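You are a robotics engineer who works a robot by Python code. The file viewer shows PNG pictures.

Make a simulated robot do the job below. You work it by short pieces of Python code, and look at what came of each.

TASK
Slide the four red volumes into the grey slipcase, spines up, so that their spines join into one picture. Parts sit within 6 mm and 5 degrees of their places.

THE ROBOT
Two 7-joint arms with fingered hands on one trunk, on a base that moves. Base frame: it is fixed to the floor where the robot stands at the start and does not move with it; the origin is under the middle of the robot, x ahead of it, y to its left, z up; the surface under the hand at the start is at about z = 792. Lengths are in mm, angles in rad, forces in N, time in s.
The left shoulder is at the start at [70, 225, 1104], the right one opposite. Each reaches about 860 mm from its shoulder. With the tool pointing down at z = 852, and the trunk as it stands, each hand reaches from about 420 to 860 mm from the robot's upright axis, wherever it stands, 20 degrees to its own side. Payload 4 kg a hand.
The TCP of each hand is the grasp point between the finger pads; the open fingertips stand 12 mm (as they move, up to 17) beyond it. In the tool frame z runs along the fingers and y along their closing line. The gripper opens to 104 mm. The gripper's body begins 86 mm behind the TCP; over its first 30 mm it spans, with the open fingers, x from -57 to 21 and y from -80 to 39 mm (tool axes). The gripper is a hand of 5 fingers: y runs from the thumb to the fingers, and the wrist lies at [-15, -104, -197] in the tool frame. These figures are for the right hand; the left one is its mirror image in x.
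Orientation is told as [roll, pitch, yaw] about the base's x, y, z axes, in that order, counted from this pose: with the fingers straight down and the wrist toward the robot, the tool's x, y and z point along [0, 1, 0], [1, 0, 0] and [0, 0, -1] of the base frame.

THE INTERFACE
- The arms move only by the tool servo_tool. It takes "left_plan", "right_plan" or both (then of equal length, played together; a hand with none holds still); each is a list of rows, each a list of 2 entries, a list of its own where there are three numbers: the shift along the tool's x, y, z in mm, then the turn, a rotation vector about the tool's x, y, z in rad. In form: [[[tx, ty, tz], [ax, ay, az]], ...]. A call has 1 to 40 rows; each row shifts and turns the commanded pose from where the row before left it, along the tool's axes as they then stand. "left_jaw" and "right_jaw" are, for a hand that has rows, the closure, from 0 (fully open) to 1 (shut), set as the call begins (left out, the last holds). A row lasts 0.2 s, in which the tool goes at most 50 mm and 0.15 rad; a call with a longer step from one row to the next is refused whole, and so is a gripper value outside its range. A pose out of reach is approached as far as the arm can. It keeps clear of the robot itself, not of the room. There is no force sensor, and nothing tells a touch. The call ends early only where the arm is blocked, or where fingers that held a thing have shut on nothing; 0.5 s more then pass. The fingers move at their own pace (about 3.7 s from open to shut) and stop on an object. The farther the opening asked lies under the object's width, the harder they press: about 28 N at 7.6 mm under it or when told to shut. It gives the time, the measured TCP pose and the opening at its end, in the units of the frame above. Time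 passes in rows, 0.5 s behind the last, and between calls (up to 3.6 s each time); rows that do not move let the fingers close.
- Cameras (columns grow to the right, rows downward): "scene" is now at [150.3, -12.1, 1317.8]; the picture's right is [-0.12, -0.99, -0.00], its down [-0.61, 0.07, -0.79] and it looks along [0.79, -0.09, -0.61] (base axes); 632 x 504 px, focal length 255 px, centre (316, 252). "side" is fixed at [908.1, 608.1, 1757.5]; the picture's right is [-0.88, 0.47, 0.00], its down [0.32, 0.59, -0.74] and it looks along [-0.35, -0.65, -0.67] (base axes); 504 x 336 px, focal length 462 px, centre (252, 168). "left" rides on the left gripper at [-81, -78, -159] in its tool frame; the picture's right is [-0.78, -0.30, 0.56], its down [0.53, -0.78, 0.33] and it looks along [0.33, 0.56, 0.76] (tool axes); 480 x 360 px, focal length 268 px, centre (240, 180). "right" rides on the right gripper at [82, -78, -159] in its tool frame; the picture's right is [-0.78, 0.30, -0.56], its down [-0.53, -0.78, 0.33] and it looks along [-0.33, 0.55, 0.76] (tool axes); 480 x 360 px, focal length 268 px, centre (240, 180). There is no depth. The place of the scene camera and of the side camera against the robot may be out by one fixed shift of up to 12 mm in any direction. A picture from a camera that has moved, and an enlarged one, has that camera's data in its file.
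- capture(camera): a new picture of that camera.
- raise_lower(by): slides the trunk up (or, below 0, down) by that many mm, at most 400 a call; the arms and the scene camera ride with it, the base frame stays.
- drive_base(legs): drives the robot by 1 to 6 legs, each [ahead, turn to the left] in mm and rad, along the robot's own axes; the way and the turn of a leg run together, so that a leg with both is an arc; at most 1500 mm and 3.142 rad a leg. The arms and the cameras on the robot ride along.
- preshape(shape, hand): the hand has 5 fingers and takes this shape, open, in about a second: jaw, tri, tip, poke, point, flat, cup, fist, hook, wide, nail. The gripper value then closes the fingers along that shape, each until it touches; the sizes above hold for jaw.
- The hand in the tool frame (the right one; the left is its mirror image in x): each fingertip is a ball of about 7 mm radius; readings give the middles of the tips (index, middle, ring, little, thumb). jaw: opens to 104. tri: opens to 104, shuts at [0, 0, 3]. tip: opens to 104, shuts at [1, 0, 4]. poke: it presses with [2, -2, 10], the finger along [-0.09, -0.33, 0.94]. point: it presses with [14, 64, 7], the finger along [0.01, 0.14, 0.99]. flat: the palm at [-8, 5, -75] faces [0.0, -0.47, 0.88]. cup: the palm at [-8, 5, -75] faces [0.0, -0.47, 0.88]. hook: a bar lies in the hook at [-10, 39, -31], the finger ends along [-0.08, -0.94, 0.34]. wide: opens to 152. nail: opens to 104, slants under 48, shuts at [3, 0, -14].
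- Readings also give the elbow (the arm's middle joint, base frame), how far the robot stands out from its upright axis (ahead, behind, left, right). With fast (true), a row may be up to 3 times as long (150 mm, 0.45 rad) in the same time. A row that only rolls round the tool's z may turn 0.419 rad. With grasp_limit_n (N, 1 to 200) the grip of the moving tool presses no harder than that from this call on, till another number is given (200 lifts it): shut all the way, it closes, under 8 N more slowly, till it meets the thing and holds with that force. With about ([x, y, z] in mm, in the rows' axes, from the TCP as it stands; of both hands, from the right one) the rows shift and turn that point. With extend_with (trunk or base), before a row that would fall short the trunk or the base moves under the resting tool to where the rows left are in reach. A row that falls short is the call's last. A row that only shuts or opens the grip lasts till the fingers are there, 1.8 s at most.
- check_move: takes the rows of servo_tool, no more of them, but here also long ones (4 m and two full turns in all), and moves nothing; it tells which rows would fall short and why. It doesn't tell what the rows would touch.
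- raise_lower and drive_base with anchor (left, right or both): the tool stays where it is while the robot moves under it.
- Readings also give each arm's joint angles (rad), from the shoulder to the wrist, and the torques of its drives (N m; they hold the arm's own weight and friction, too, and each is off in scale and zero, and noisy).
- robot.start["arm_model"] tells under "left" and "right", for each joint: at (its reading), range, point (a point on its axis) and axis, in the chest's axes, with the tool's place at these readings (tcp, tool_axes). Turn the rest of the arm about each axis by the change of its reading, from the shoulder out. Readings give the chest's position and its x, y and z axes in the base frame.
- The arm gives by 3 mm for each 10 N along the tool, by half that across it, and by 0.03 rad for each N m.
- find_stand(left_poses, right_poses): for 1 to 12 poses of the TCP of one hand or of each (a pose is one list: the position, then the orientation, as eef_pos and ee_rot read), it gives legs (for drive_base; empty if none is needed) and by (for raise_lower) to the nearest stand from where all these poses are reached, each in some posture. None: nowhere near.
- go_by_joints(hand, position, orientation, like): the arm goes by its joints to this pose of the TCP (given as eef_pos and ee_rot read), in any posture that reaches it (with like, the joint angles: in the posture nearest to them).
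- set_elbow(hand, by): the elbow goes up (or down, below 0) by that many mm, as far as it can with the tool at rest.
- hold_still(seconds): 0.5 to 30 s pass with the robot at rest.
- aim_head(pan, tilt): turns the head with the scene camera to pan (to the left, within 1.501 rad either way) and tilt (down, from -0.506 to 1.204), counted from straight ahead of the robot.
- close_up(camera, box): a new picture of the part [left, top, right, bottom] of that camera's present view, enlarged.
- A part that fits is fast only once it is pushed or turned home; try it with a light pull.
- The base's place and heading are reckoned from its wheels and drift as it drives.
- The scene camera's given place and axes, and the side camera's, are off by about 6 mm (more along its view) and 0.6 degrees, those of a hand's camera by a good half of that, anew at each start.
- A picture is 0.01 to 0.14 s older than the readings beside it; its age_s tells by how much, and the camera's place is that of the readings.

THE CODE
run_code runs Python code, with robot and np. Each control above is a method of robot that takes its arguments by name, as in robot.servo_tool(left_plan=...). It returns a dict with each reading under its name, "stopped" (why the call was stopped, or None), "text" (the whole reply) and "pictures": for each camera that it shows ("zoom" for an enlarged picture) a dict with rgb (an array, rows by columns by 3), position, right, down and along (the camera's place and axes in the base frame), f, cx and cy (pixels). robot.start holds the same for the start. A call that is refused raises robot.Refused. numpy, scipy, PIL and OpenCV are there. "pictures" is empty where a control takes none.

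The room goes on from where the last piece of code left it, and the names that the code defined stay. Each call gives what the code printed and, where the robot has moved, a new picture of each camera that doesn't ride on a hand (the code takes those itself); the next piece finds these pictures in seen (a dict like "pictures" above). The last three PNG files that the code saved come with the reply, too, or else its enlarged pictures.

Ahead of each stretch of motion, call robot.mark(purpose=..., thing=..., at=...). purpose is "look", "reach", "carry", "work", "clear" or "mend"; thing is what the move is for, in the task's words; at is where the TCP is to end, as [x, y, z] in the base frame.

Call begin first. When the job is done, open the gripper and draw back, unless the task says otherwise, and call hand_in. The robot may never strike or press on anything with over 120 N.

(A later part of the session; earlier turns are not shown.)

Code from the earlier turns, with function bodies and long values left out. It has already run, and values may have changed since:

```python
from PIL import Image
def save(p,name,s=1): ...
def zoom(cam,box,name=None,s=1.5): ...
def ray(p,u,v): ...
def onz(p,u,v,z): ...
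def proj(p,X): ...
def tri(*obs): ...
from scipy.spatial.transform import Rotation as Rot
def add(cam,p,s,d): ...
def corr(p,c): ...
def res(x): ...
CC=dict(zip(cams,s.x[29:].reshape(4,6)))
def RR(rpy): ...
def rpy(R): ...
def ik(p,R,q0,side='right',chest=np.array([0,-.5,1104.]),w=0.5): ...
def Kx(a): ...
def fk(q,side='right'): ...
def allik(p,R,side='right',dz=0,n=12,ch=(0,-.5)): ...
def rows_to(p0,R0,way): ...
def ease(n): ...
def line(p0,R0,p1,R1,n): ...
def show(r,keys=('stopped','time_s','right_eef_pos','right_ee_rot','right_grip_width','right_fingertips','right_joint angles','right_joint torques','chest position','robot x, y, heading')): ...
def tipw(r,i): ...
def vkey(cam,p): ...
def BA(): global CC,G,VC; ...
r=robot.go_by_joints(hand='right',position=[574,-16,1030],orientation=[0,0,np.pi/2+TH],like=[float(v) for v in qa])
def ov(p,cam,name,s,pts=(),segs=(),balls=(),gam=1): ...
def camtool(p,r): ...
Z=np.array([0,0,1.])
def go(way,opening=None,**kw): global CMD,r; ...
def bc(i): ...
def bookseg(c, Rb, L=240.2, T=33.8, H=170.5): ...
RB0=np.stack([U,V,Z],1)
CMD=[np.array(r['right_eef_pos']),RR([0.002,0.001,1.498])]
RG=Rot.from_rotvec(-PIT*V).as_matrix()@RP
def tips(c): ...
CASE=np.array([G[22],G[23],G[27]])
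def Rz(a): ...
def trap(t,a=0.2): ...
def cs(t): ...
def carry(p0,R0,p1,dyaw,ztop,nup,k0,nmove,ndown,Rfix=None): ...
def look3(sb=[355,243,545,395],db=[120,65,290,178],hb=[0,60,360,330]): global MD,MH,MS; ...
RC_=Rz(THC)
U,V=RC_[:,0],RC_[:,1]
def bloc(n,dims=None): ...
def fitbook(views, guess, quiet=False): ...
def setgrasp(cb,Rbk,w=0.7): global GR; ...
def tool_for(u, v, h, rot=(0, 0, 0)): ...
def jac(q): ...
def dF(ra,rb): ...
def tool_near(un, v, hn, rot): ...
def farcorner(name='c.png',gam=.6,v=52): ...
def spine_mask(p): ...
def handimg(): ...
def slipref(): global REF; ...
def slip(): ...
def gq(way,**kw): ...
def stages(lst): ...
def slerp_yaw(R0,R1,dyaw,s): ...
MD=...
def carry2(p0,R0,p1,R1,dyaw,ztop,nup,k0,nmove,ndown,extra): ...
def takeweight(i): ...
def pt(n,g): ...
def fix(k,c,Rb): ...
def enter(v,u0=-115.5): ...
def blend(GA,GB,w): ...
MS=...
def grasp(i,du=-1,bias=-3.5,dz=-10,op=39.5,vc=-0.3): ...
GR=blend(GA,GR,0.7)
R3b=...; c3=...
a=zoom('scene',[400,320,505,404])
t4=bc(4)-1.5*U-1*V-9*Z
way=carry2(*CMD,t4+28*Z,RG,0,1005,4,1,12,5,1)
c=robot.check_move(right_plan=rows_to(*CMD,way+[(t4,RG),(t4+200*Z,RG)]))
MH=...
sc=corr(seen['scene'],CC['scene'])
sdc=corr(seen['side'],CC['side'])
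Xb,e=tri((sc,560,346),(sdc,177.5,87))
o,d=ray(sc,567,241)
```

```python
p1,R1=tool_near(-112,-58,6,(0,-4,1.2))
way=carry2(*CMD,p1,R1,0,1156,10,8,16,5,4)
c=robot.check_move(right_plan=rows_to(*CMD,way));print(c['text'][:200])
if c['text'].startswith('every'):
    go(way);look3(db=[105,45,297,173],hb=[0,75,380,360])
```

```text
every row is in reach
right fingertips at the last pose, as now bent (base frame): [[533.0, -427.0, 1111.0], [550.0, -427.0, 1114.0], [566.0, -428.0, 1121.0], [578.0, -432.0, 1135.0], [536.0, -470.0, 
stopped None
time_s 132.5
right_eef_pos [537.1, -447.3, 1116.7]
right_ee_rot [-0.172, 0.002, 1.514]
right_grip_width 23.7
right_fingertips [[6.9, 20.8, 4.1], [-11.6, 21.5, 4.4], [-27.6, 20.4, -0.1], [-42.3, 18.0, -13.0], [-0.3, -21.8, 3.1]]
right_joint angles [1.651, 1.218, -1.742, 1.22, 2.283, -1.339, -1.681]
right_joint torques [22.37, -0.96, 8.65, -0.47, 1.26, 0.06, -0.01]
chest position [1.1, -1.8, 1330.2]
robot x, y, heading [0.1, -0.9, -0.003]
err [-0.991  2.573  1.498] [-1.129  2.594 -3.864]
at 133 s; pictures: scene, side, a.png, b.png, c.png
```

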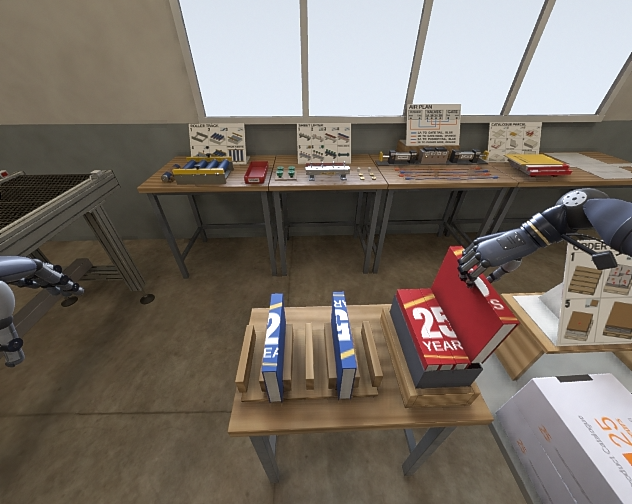

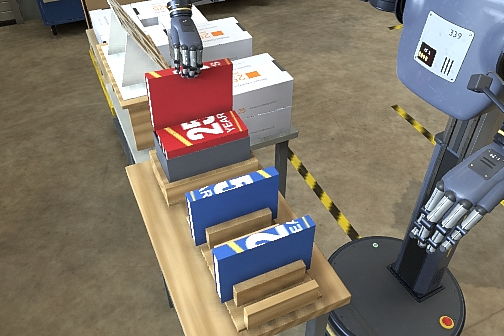

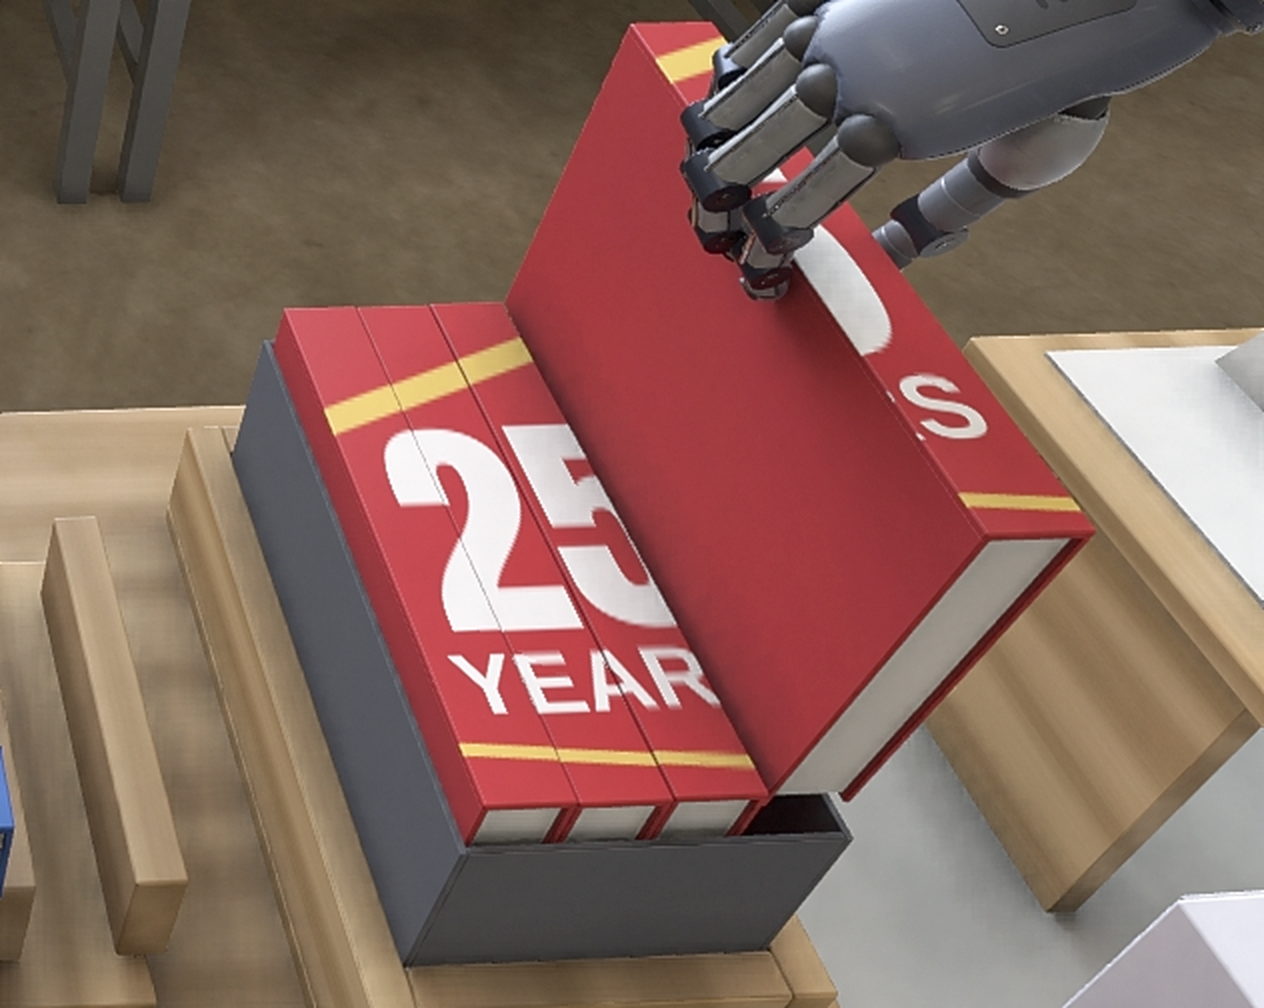

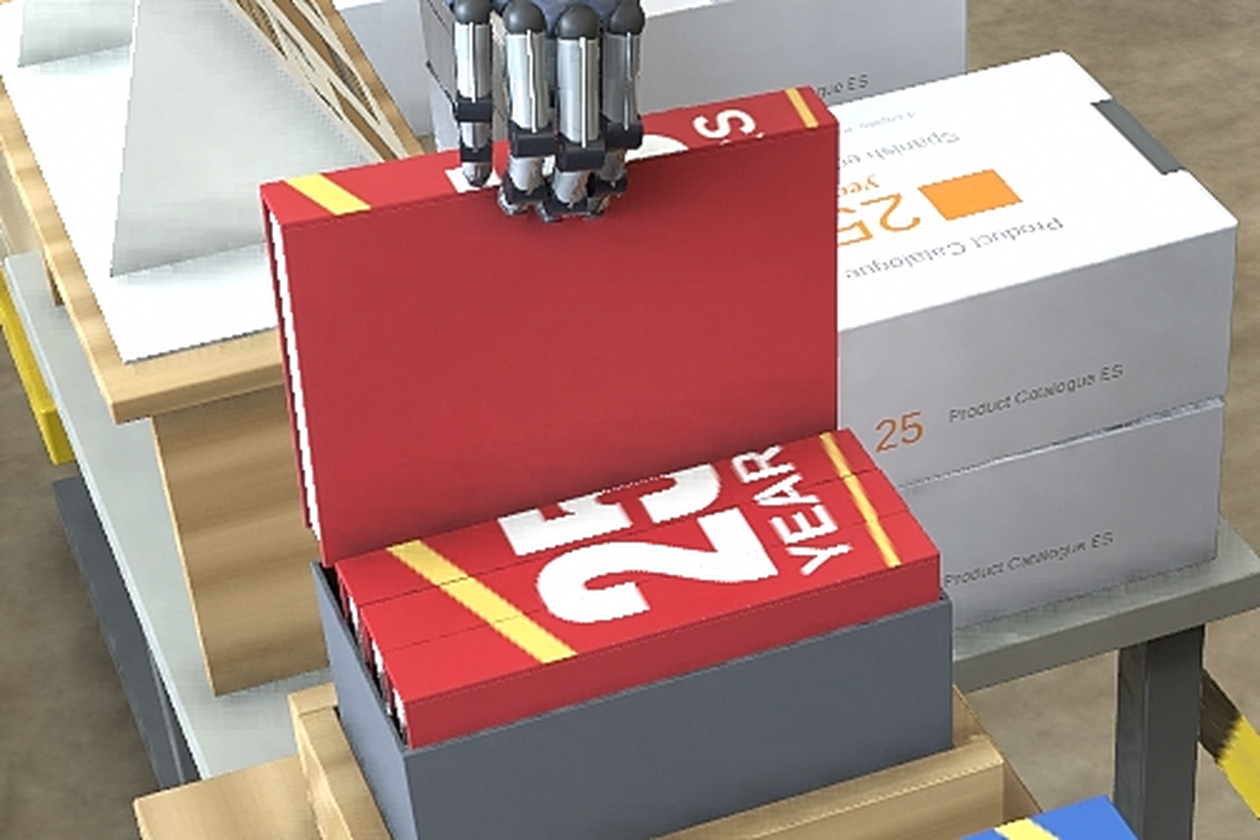

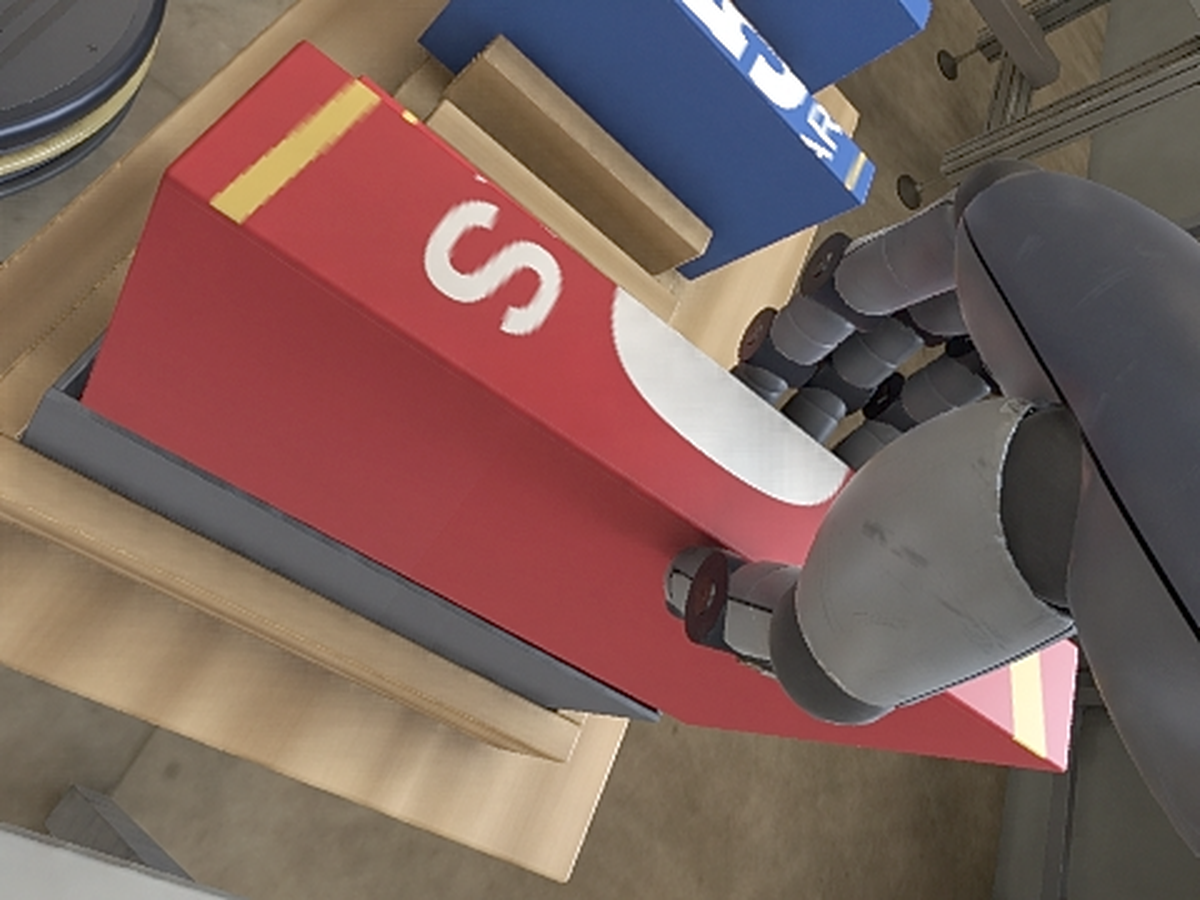

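```python
SIDEFIX4=dict(cFR=(309,564),cFL=(405,756),cNL=(952,601))
cb,Rbk=fitbook([('scene',MS,2,dict(FL=(630,24),FR=(713,21),FLb=(504,303),NL=(986,538),NR=(1097,533),NRb=(846,802),cFL=(263,340),cNL=(460,853),cNR=(852,836),p3NL=(675,800))),
('side',MD,2.5,dict(FR=(259,185),FL=(282,226),NR=(809,85),NL=(839,123),FLb=(325,569),FRb=(304,526),**SIDEFIX4)),
('right',MH,2.5,dict(NL=(304,39),NR=(163,173),NRb=(79,401),FR=(1065,772),FL=(1079,645),FRb=(686,724),cFR=(657,722),cNR=(47,392)))],[0,-57,180])
```

```text
rms 0.96 max 3.42 top centre [ -4.044 -55.853 184.586] [0.222 0.279 0.288] rot deg [ 0.312 -2.827  0.11 ] [0.099 0.065 0.073] dims [240.266  33.915 170.412]
FLb [124.3 -37.7  20.4]
FRb [124.4 -71.7  20.2]
NLb [-115.7  -38.2    8.5]
NRb [-115.6  -72.1    8.4]
FL [115.9 -38.7 190.6]
FR [116.  -72.6 190.4]
NL [-124.1  -39.1  178.8]
NR [-124.   -73.   178.6]
at 133 s; pictures: none, as the robot has not moved
```

```python
setgrasp(cb,Rbk,w=1);slipref();ra=r
gq(line(*CMD,*tool_near(-114.5,-48.7,3,(0.5,-3.8,0)),4));print(dF(ra,r),slip())
def corners(name='b.png',gam=.55):
    q=corr(robot.capture(camera='right')['pictures']['right'],CC['right']);ims=[]
    for u in (-112,112):
        u0,v0=proj(q,CASE+RC_@np.array([u,-67,3]));u0=max(u0,40)
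        ims.append(zoom('right',[u0-40,v0-30,u0+40,v0+30])['rgb'][:,50:430])
    im=Image.fromarray((255*(np.hstack(ims)/255.)**gam).astype(np.uint8));im.resize((im.width*2,im.height*2),Image.LANCZOS).save(name)
MS=zoom('scene',[425,305,530,389]);ov(MS,'scene','a.png',2,gam=.7);corners()
```

```text
t 133.8 pos [535.1, -442.8, 1112.0] err [-1.646  1.292  0.189] 
[-0.888 -0.458  1.179] (np.float32(0.013574618), 0, 0)
at 134 s; pictures: scene, side, a.png, b.png
```

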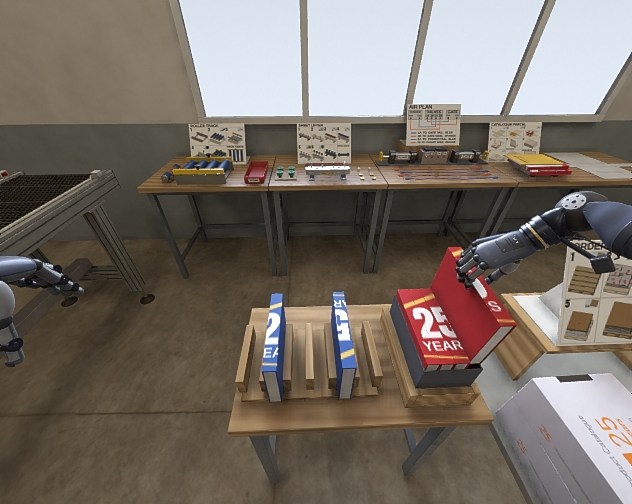

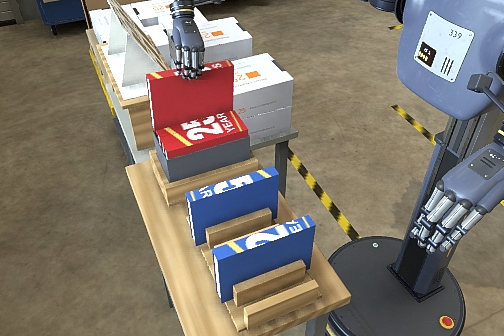

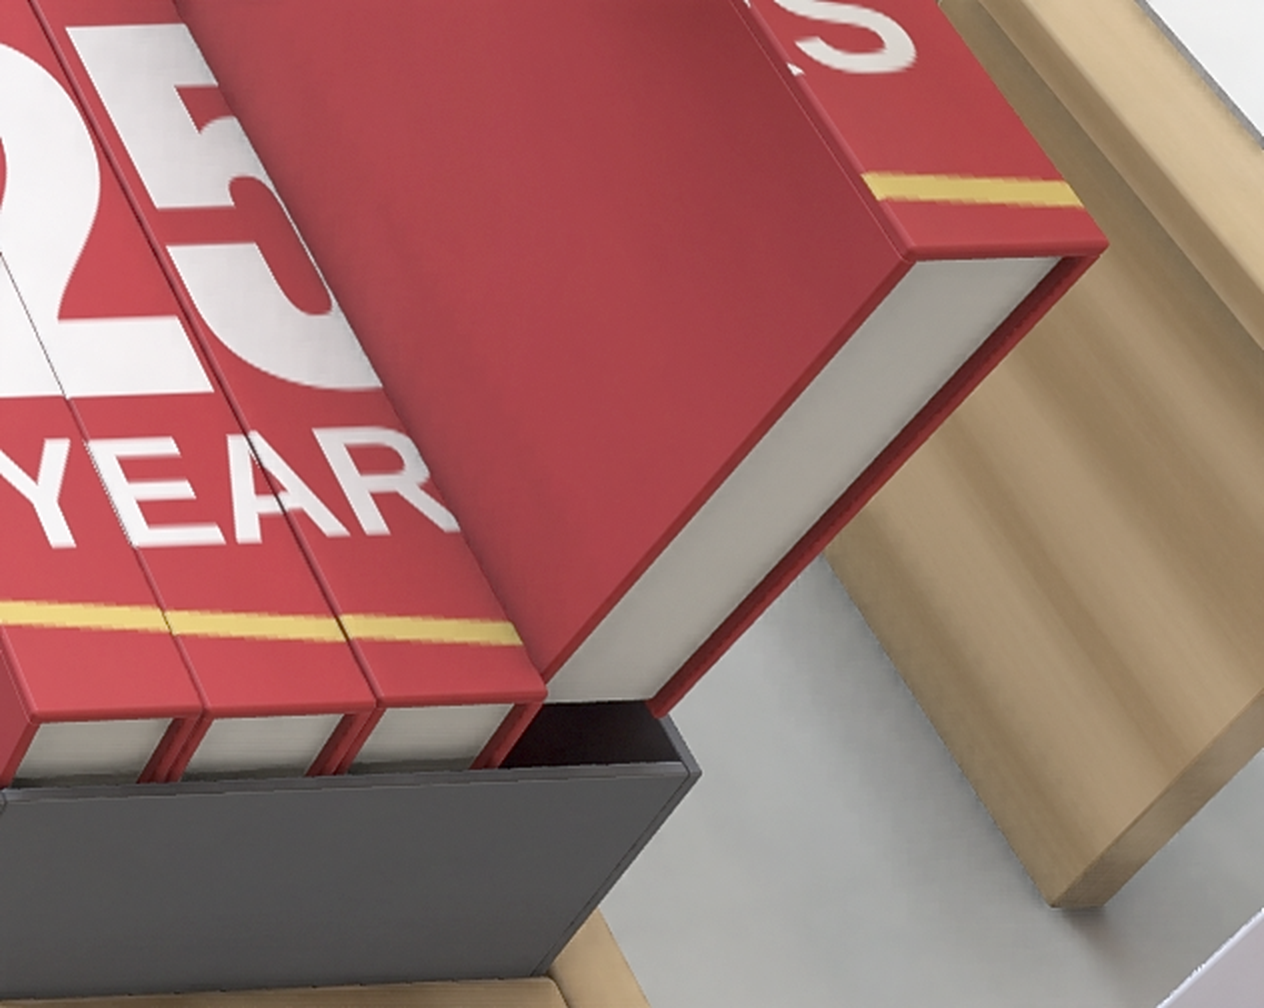

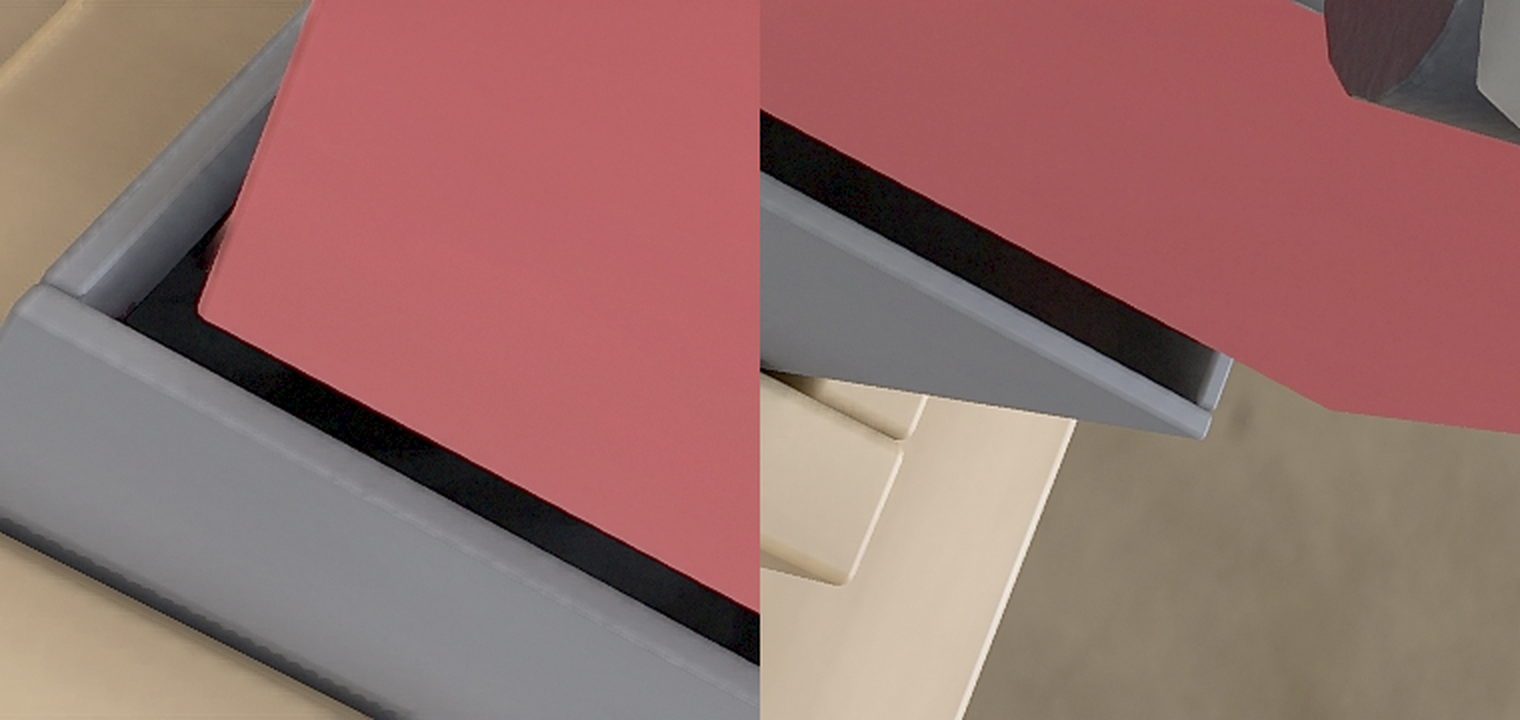

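```python
a=tool_near(-116,-49.0,-5,(0.4,-4,0));b=tool_near(-123.3,-49.2,-8,(0.3,-4,0))
gq(line(*CMD,*a,3)+line(*a,*b,4));print(dF(ra,r),slip())
look3(db=[105,45,297,173],hb=[0,75,380,360])
```

```text
t 135.4 pos [526.0, -440.7, 1101.9] err [-1.391  2.629  0.707] 
[-0.169 -0.577  1.231] (np.float32(0.023676882), -1, 0)
at 135 s; pictures: scene, side, a.png, b.png, c.png
```

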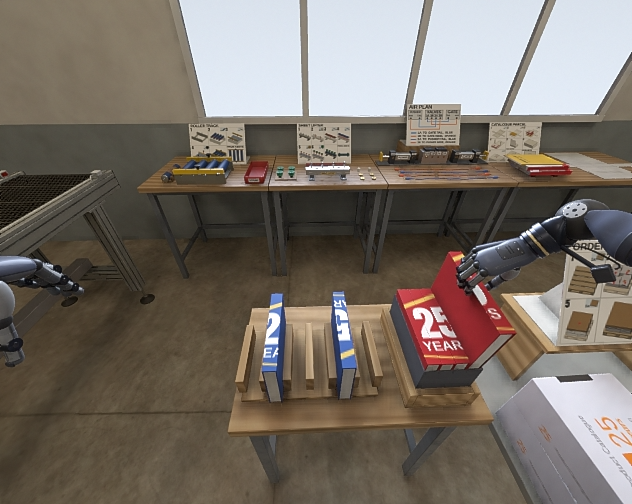

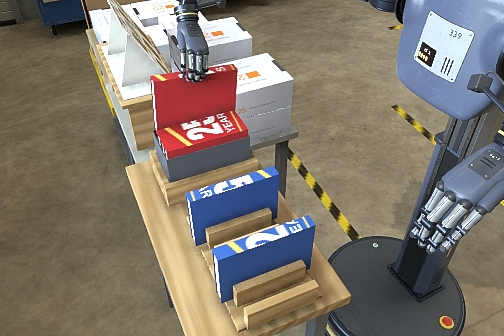

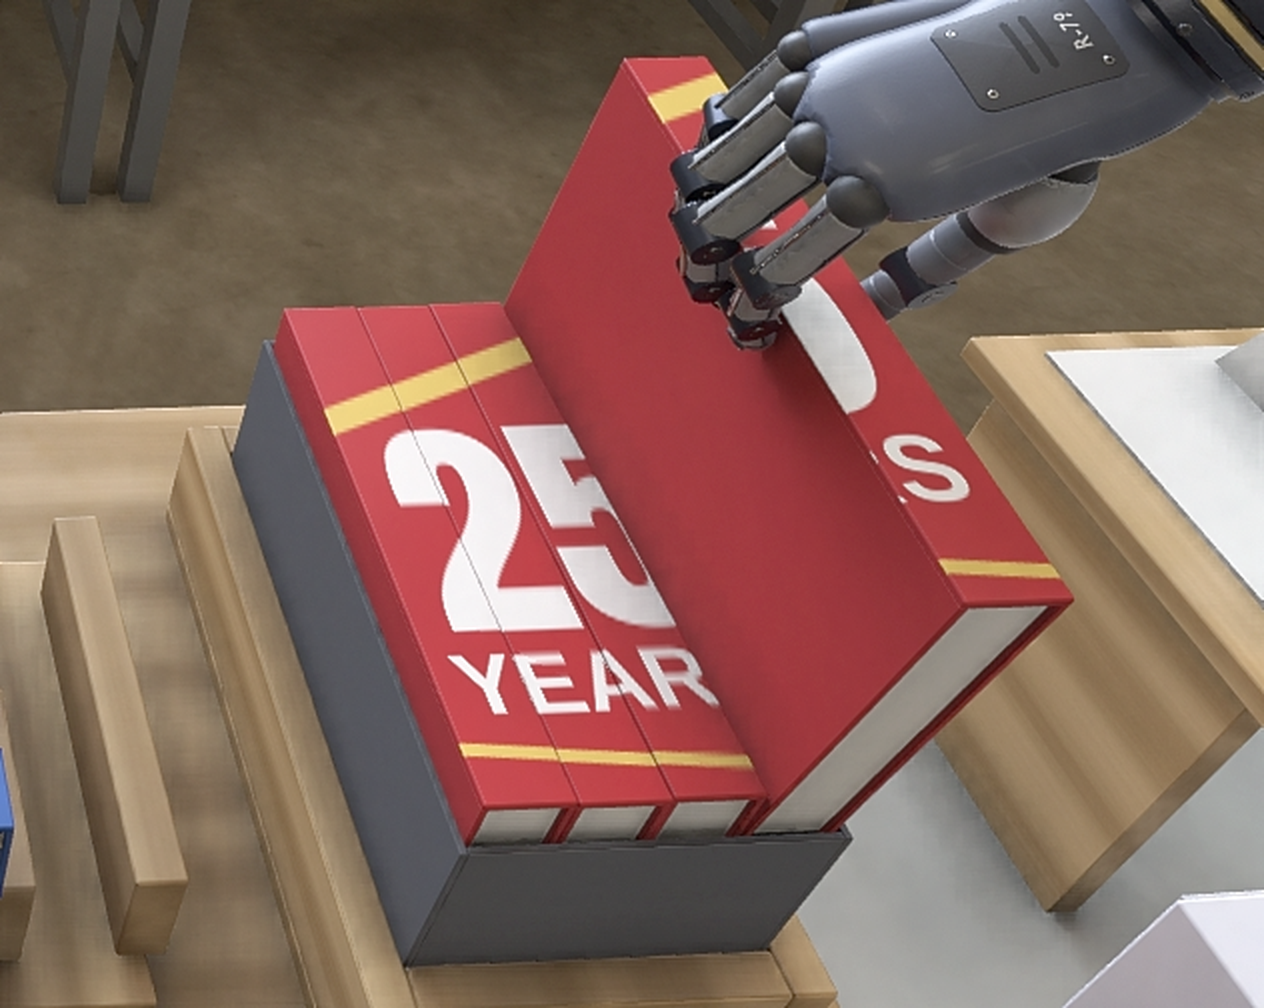

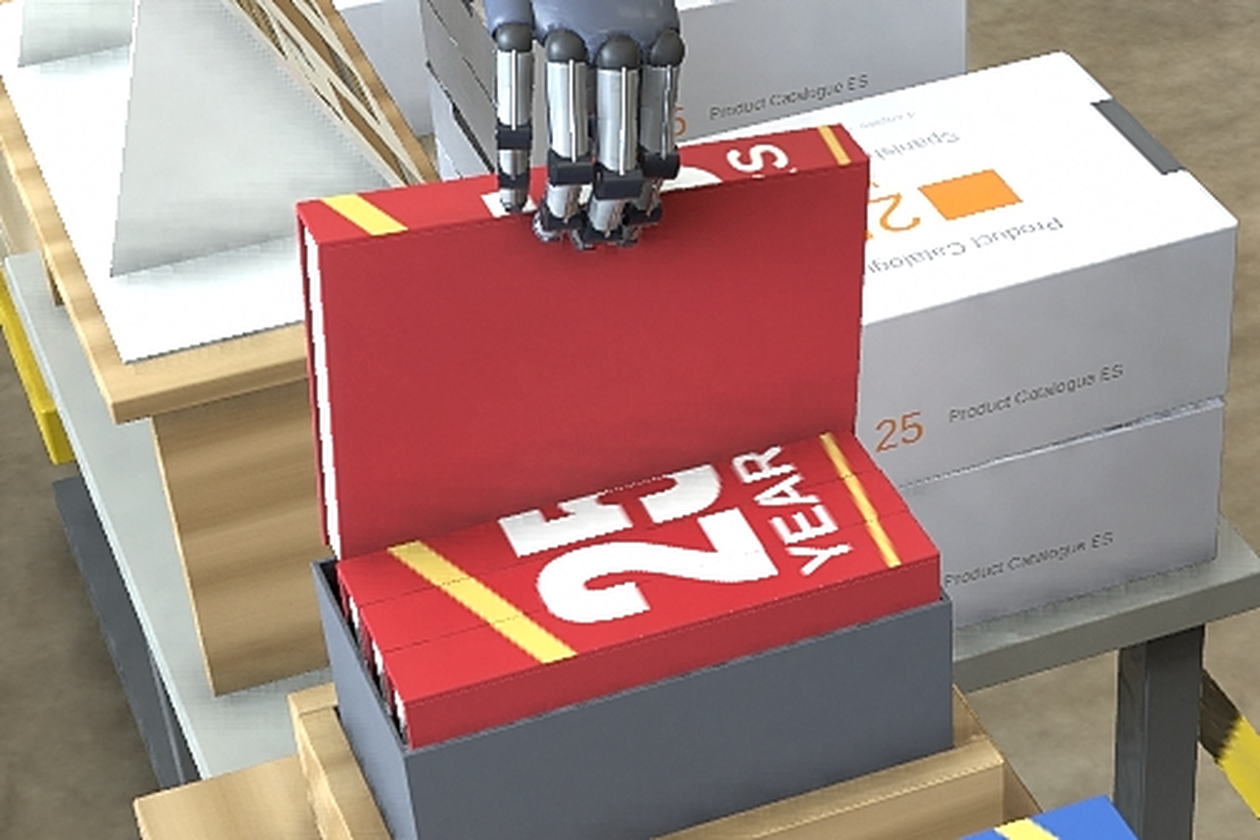

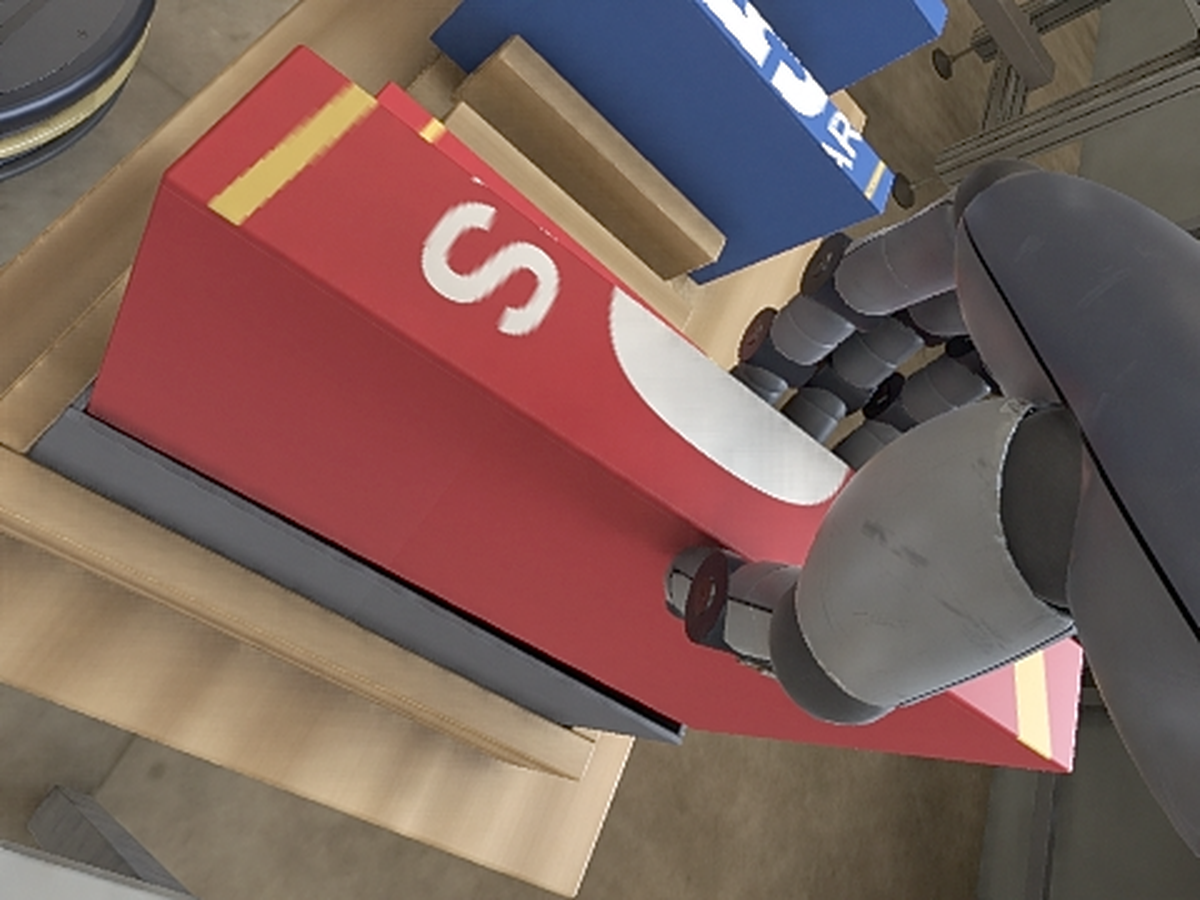

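```python
SCF4=dict(cFL=(263,340),cNL=(460,853),cNR=(852,836),p3NL=(674,800))
cb,Rbk=fitbook([('scene',MS,2,dict(FL=(623,59),FR=(707,56),NL=(963,604),NR=(1074,600),**SCF4)),
('side',MD,2.5,dict(FR=(295,203),FL=(318,244),NR=(840,123),NL=(870,160),**SIDEFIX4)),
('right',MH,2.5,dict(NL=(300,43),NR=(161,175),FR=(1072,774),FL=(1085,646),FRb=(693,730),cFR=(681,744),cNR=(69,407)))],[0,-52,170])
corners()
```

```text
rms 0.97 max 3.91 top centre [-15.436 -50.758 171.031] [0.225 0.273 0.294] rot deg [-0.333 -5.053  0.103] [0.192 0.084 0.078] dims [239.947  33.889 170.793]
FLb [119.1 -34.5  11.4]
FRb [119.1 -68.4  11.6]
NLb [-119.9  -35.    -9.8]
NRb [-119.9  -68.9   -9.6]
FL [104.  -33.6 181.5]
FR [104.1 -67.5 181.7]
NL [-135.   -34.1  160.4]
NR [-134.9  -67.9  160.6]
at 135 s; pictures: b.png
```

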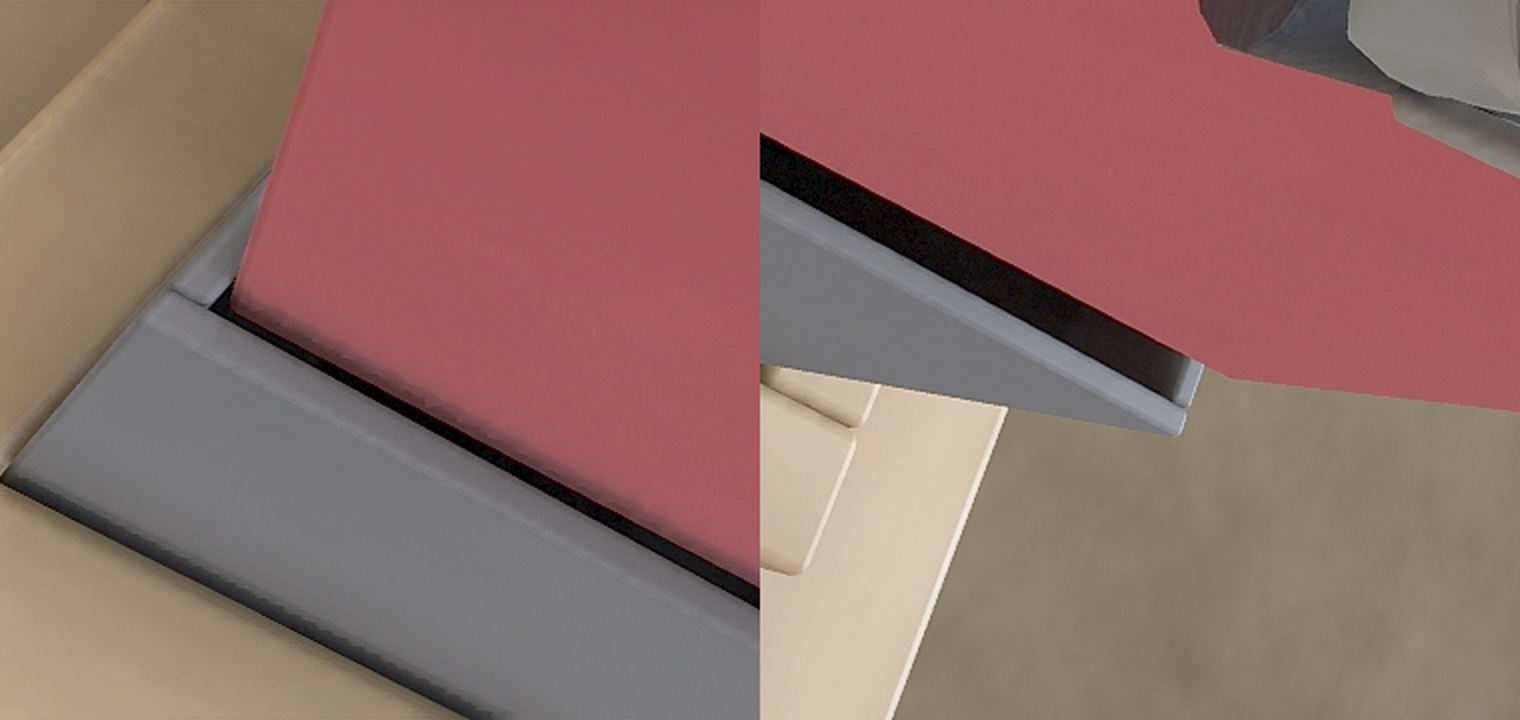

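```python
GA=GR;setgrasp(cb,Rbk,w=1)
gq(line(*CMD,*tool_near(-121.4,-51.7,-13,(-0.1,-1.2,0.1)),6));print(dF(ra,r),slip())
look3(db=[105,45,297,173],hb=[0,75,380,360])
```

```text
t 136.8 pos [535.9, -442.1, 1092.4] err [-1.209  2.341  2.109] 
[ 1.358 -0.076 -0.396] (np.float32(0.034494523), -1, 1)
at 137 s; pictures: scene, side, a.png, b.png, c.png
```

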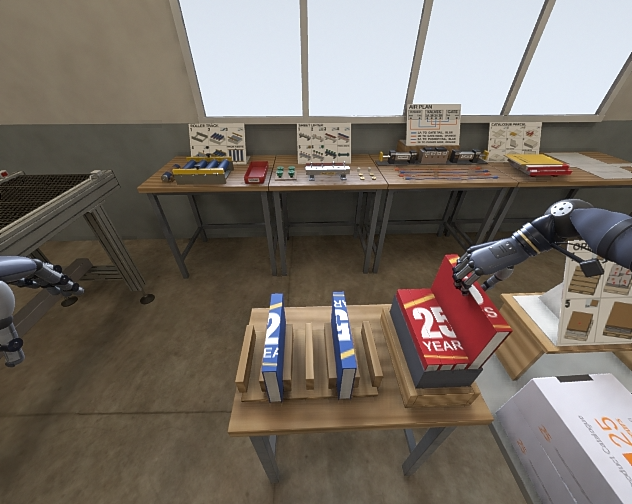

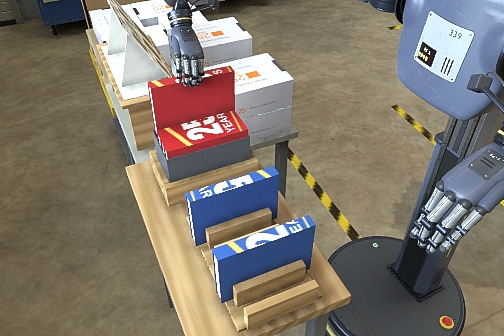

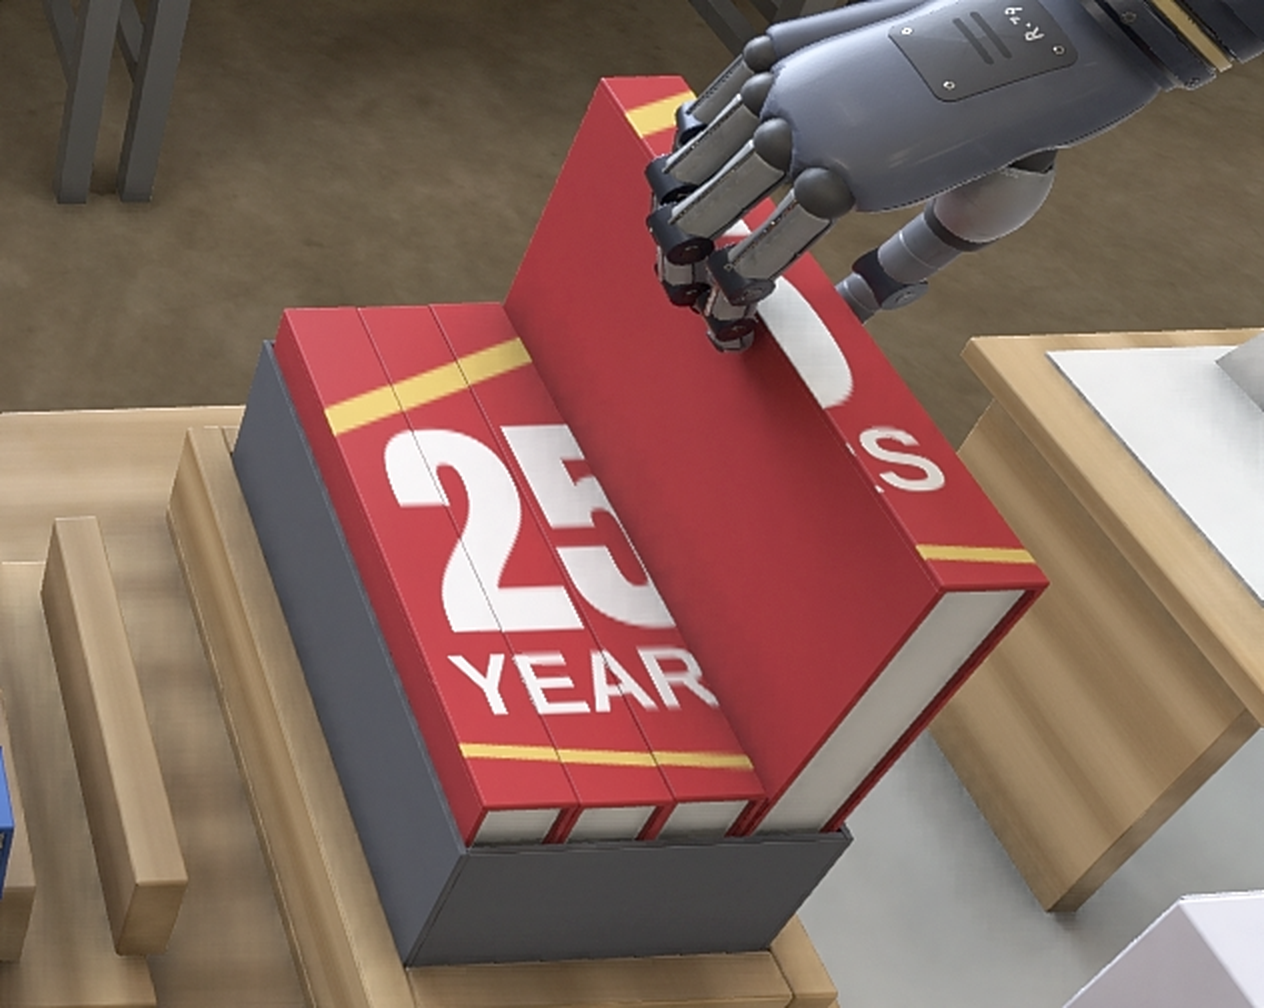

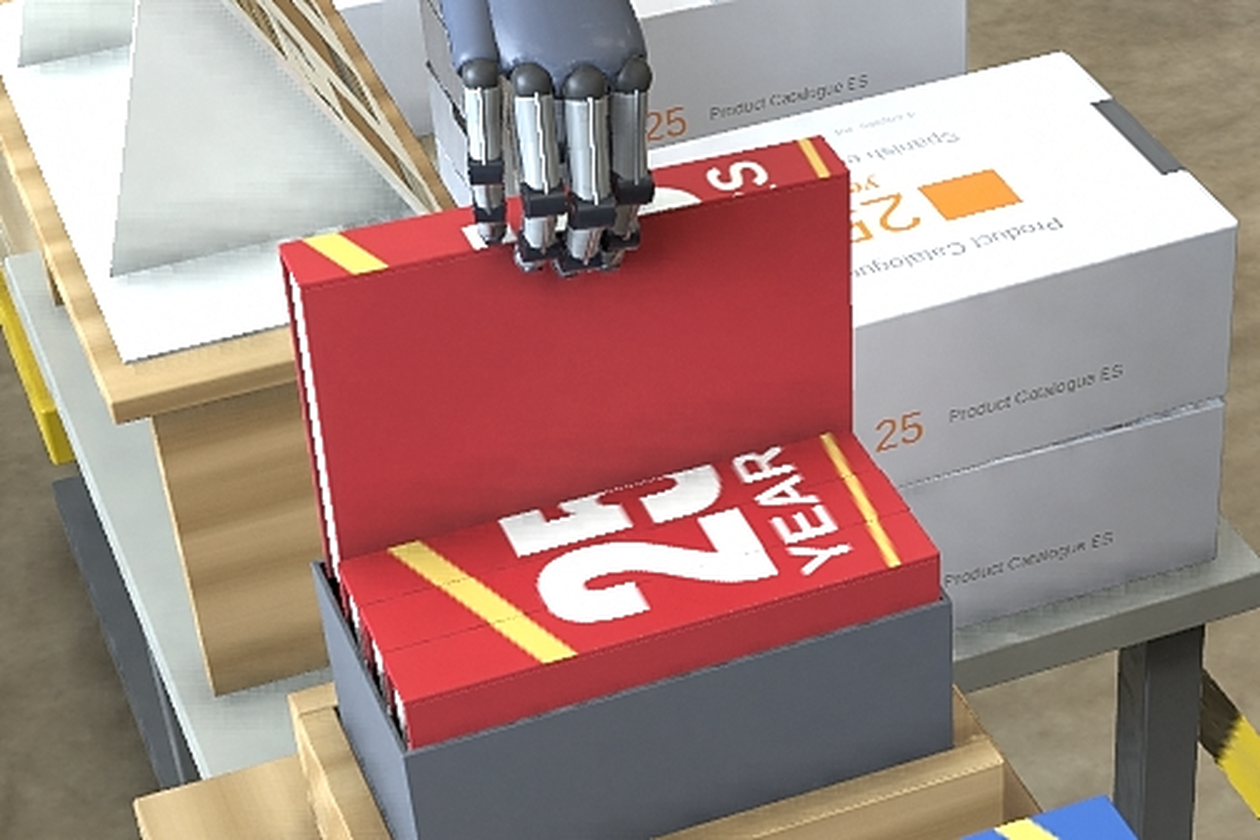

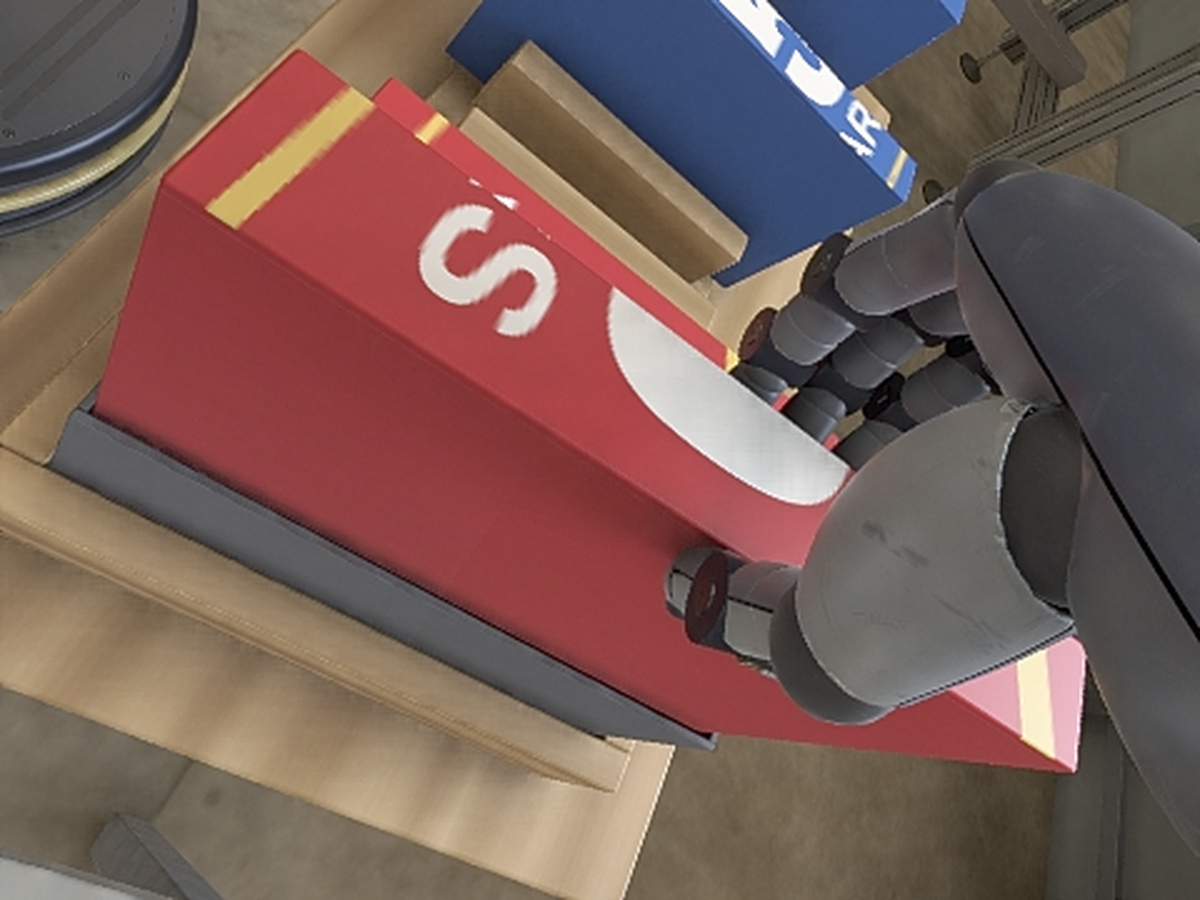

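```python
cb,Rbk=fitbook([('scene',MS,2,dict(FL=(601,78),FR=(683,75),NL=(942,587),NR=(1052,583),**SCF4)),
('side',MD,2.5,dict(FR=(277,244),FL=(300,285),NR=(820,134),NL=(849,171),**SIDEFIX4)),
('right',MH,2.5,dict(NL=(297,48),NR=(159,179),FR=(1076,773),FL=(1088,646),cFR=(712,751),cNR=(72,410)))],[0,-52,170])
corners()
```

```text
rms 0.94 max 3.35 top centre [ -5.979 -51.559 160.574] [0.225 0.269 0.293] rot deg [-0.51 -1.86  0.12] [0.45  0.087 0.079] dims [240.003  33.88  170.623]
FLb [119.5 -35.9  -6.2]
FRb [119.5 -69.7  -5.9]
NLb [-120.4  -36.4  -14. ]
NRb [-120.3  -70.3  -13.7]
FL [113.9 -34.4 164.3]
FR [114.  -68.2 164.6]
NL [-126.   -34.9  156.5]
NR [-125.9  -68.8  156.8]
at 137 s; pictures: b.png
```

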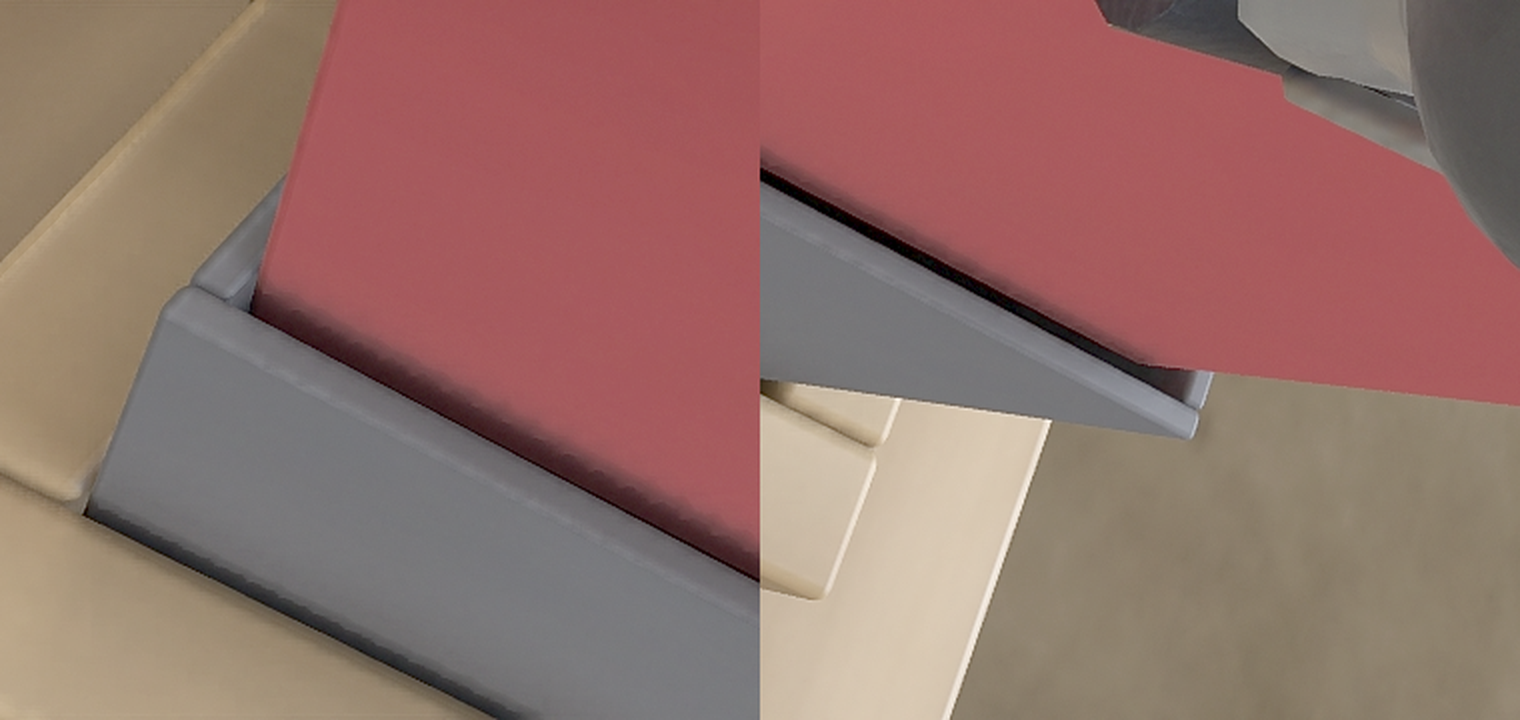

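```python
setgrasp(cb,Rbk,w=1)
rv=Rot.from_matrix(GR[1]@GA[1].T).as_rotvec();print(np.degrees(rv),GA[0],GR[0])
GR=(np.array([(GR[0][0]+GA[0][0])/2,GA[0][1],GR[0][2]]),Rot.from_rotvec(rv*[.3,.85,.5]).as_matrix()@GA[1])
ok=stages([(tool_for(-0.6,-52,-35,(0,-.2,0)),5),(tool_for(-0.3,-52,-80),5),(tool_for(-0.3,-52,-115),5)])
print([tipw(r,i)[2].round(1) for i in range(5)],c3[2])
look3(sb=[365,275,525,403],db=[135,85,280,182],hb=[0,75,380,360])
```

```text
[ 1.039  1.713 -0.152] [ -0.791  -0.145 -10.569] [ -0.085   1.066 -11.488]
t 138.3 pos [541.1, -445.3, 1066.3] err [-0.577  1.032  0.956] 
   dF [ 0.435  1.287 -1.069] slip px (np.float32(0.021985216), 0, 0)
t 139.7 pos [540.9, -445.3, 1022.6] err [-1.036  1.051  2.254] 
   dF [ 1.163  1.684 -0.419] slip px (np.float32(0.024442503), 0, 0)
t 141.2 pos [543.2, -444.8, 986.8] err [1.264 1.551 1.454] 
   dF [ 2.336  3.187 -2.44 ] slip px (np.float32(0.027489256), 0, 0)
[np.float64(982.0), np.float64(984.0), np.float64(989.7), np.float64(1004.0), np.float64(983.7)] 966.8901750711422
at 141 s; pictures: scene, side, a.png, b.png, c.png
```

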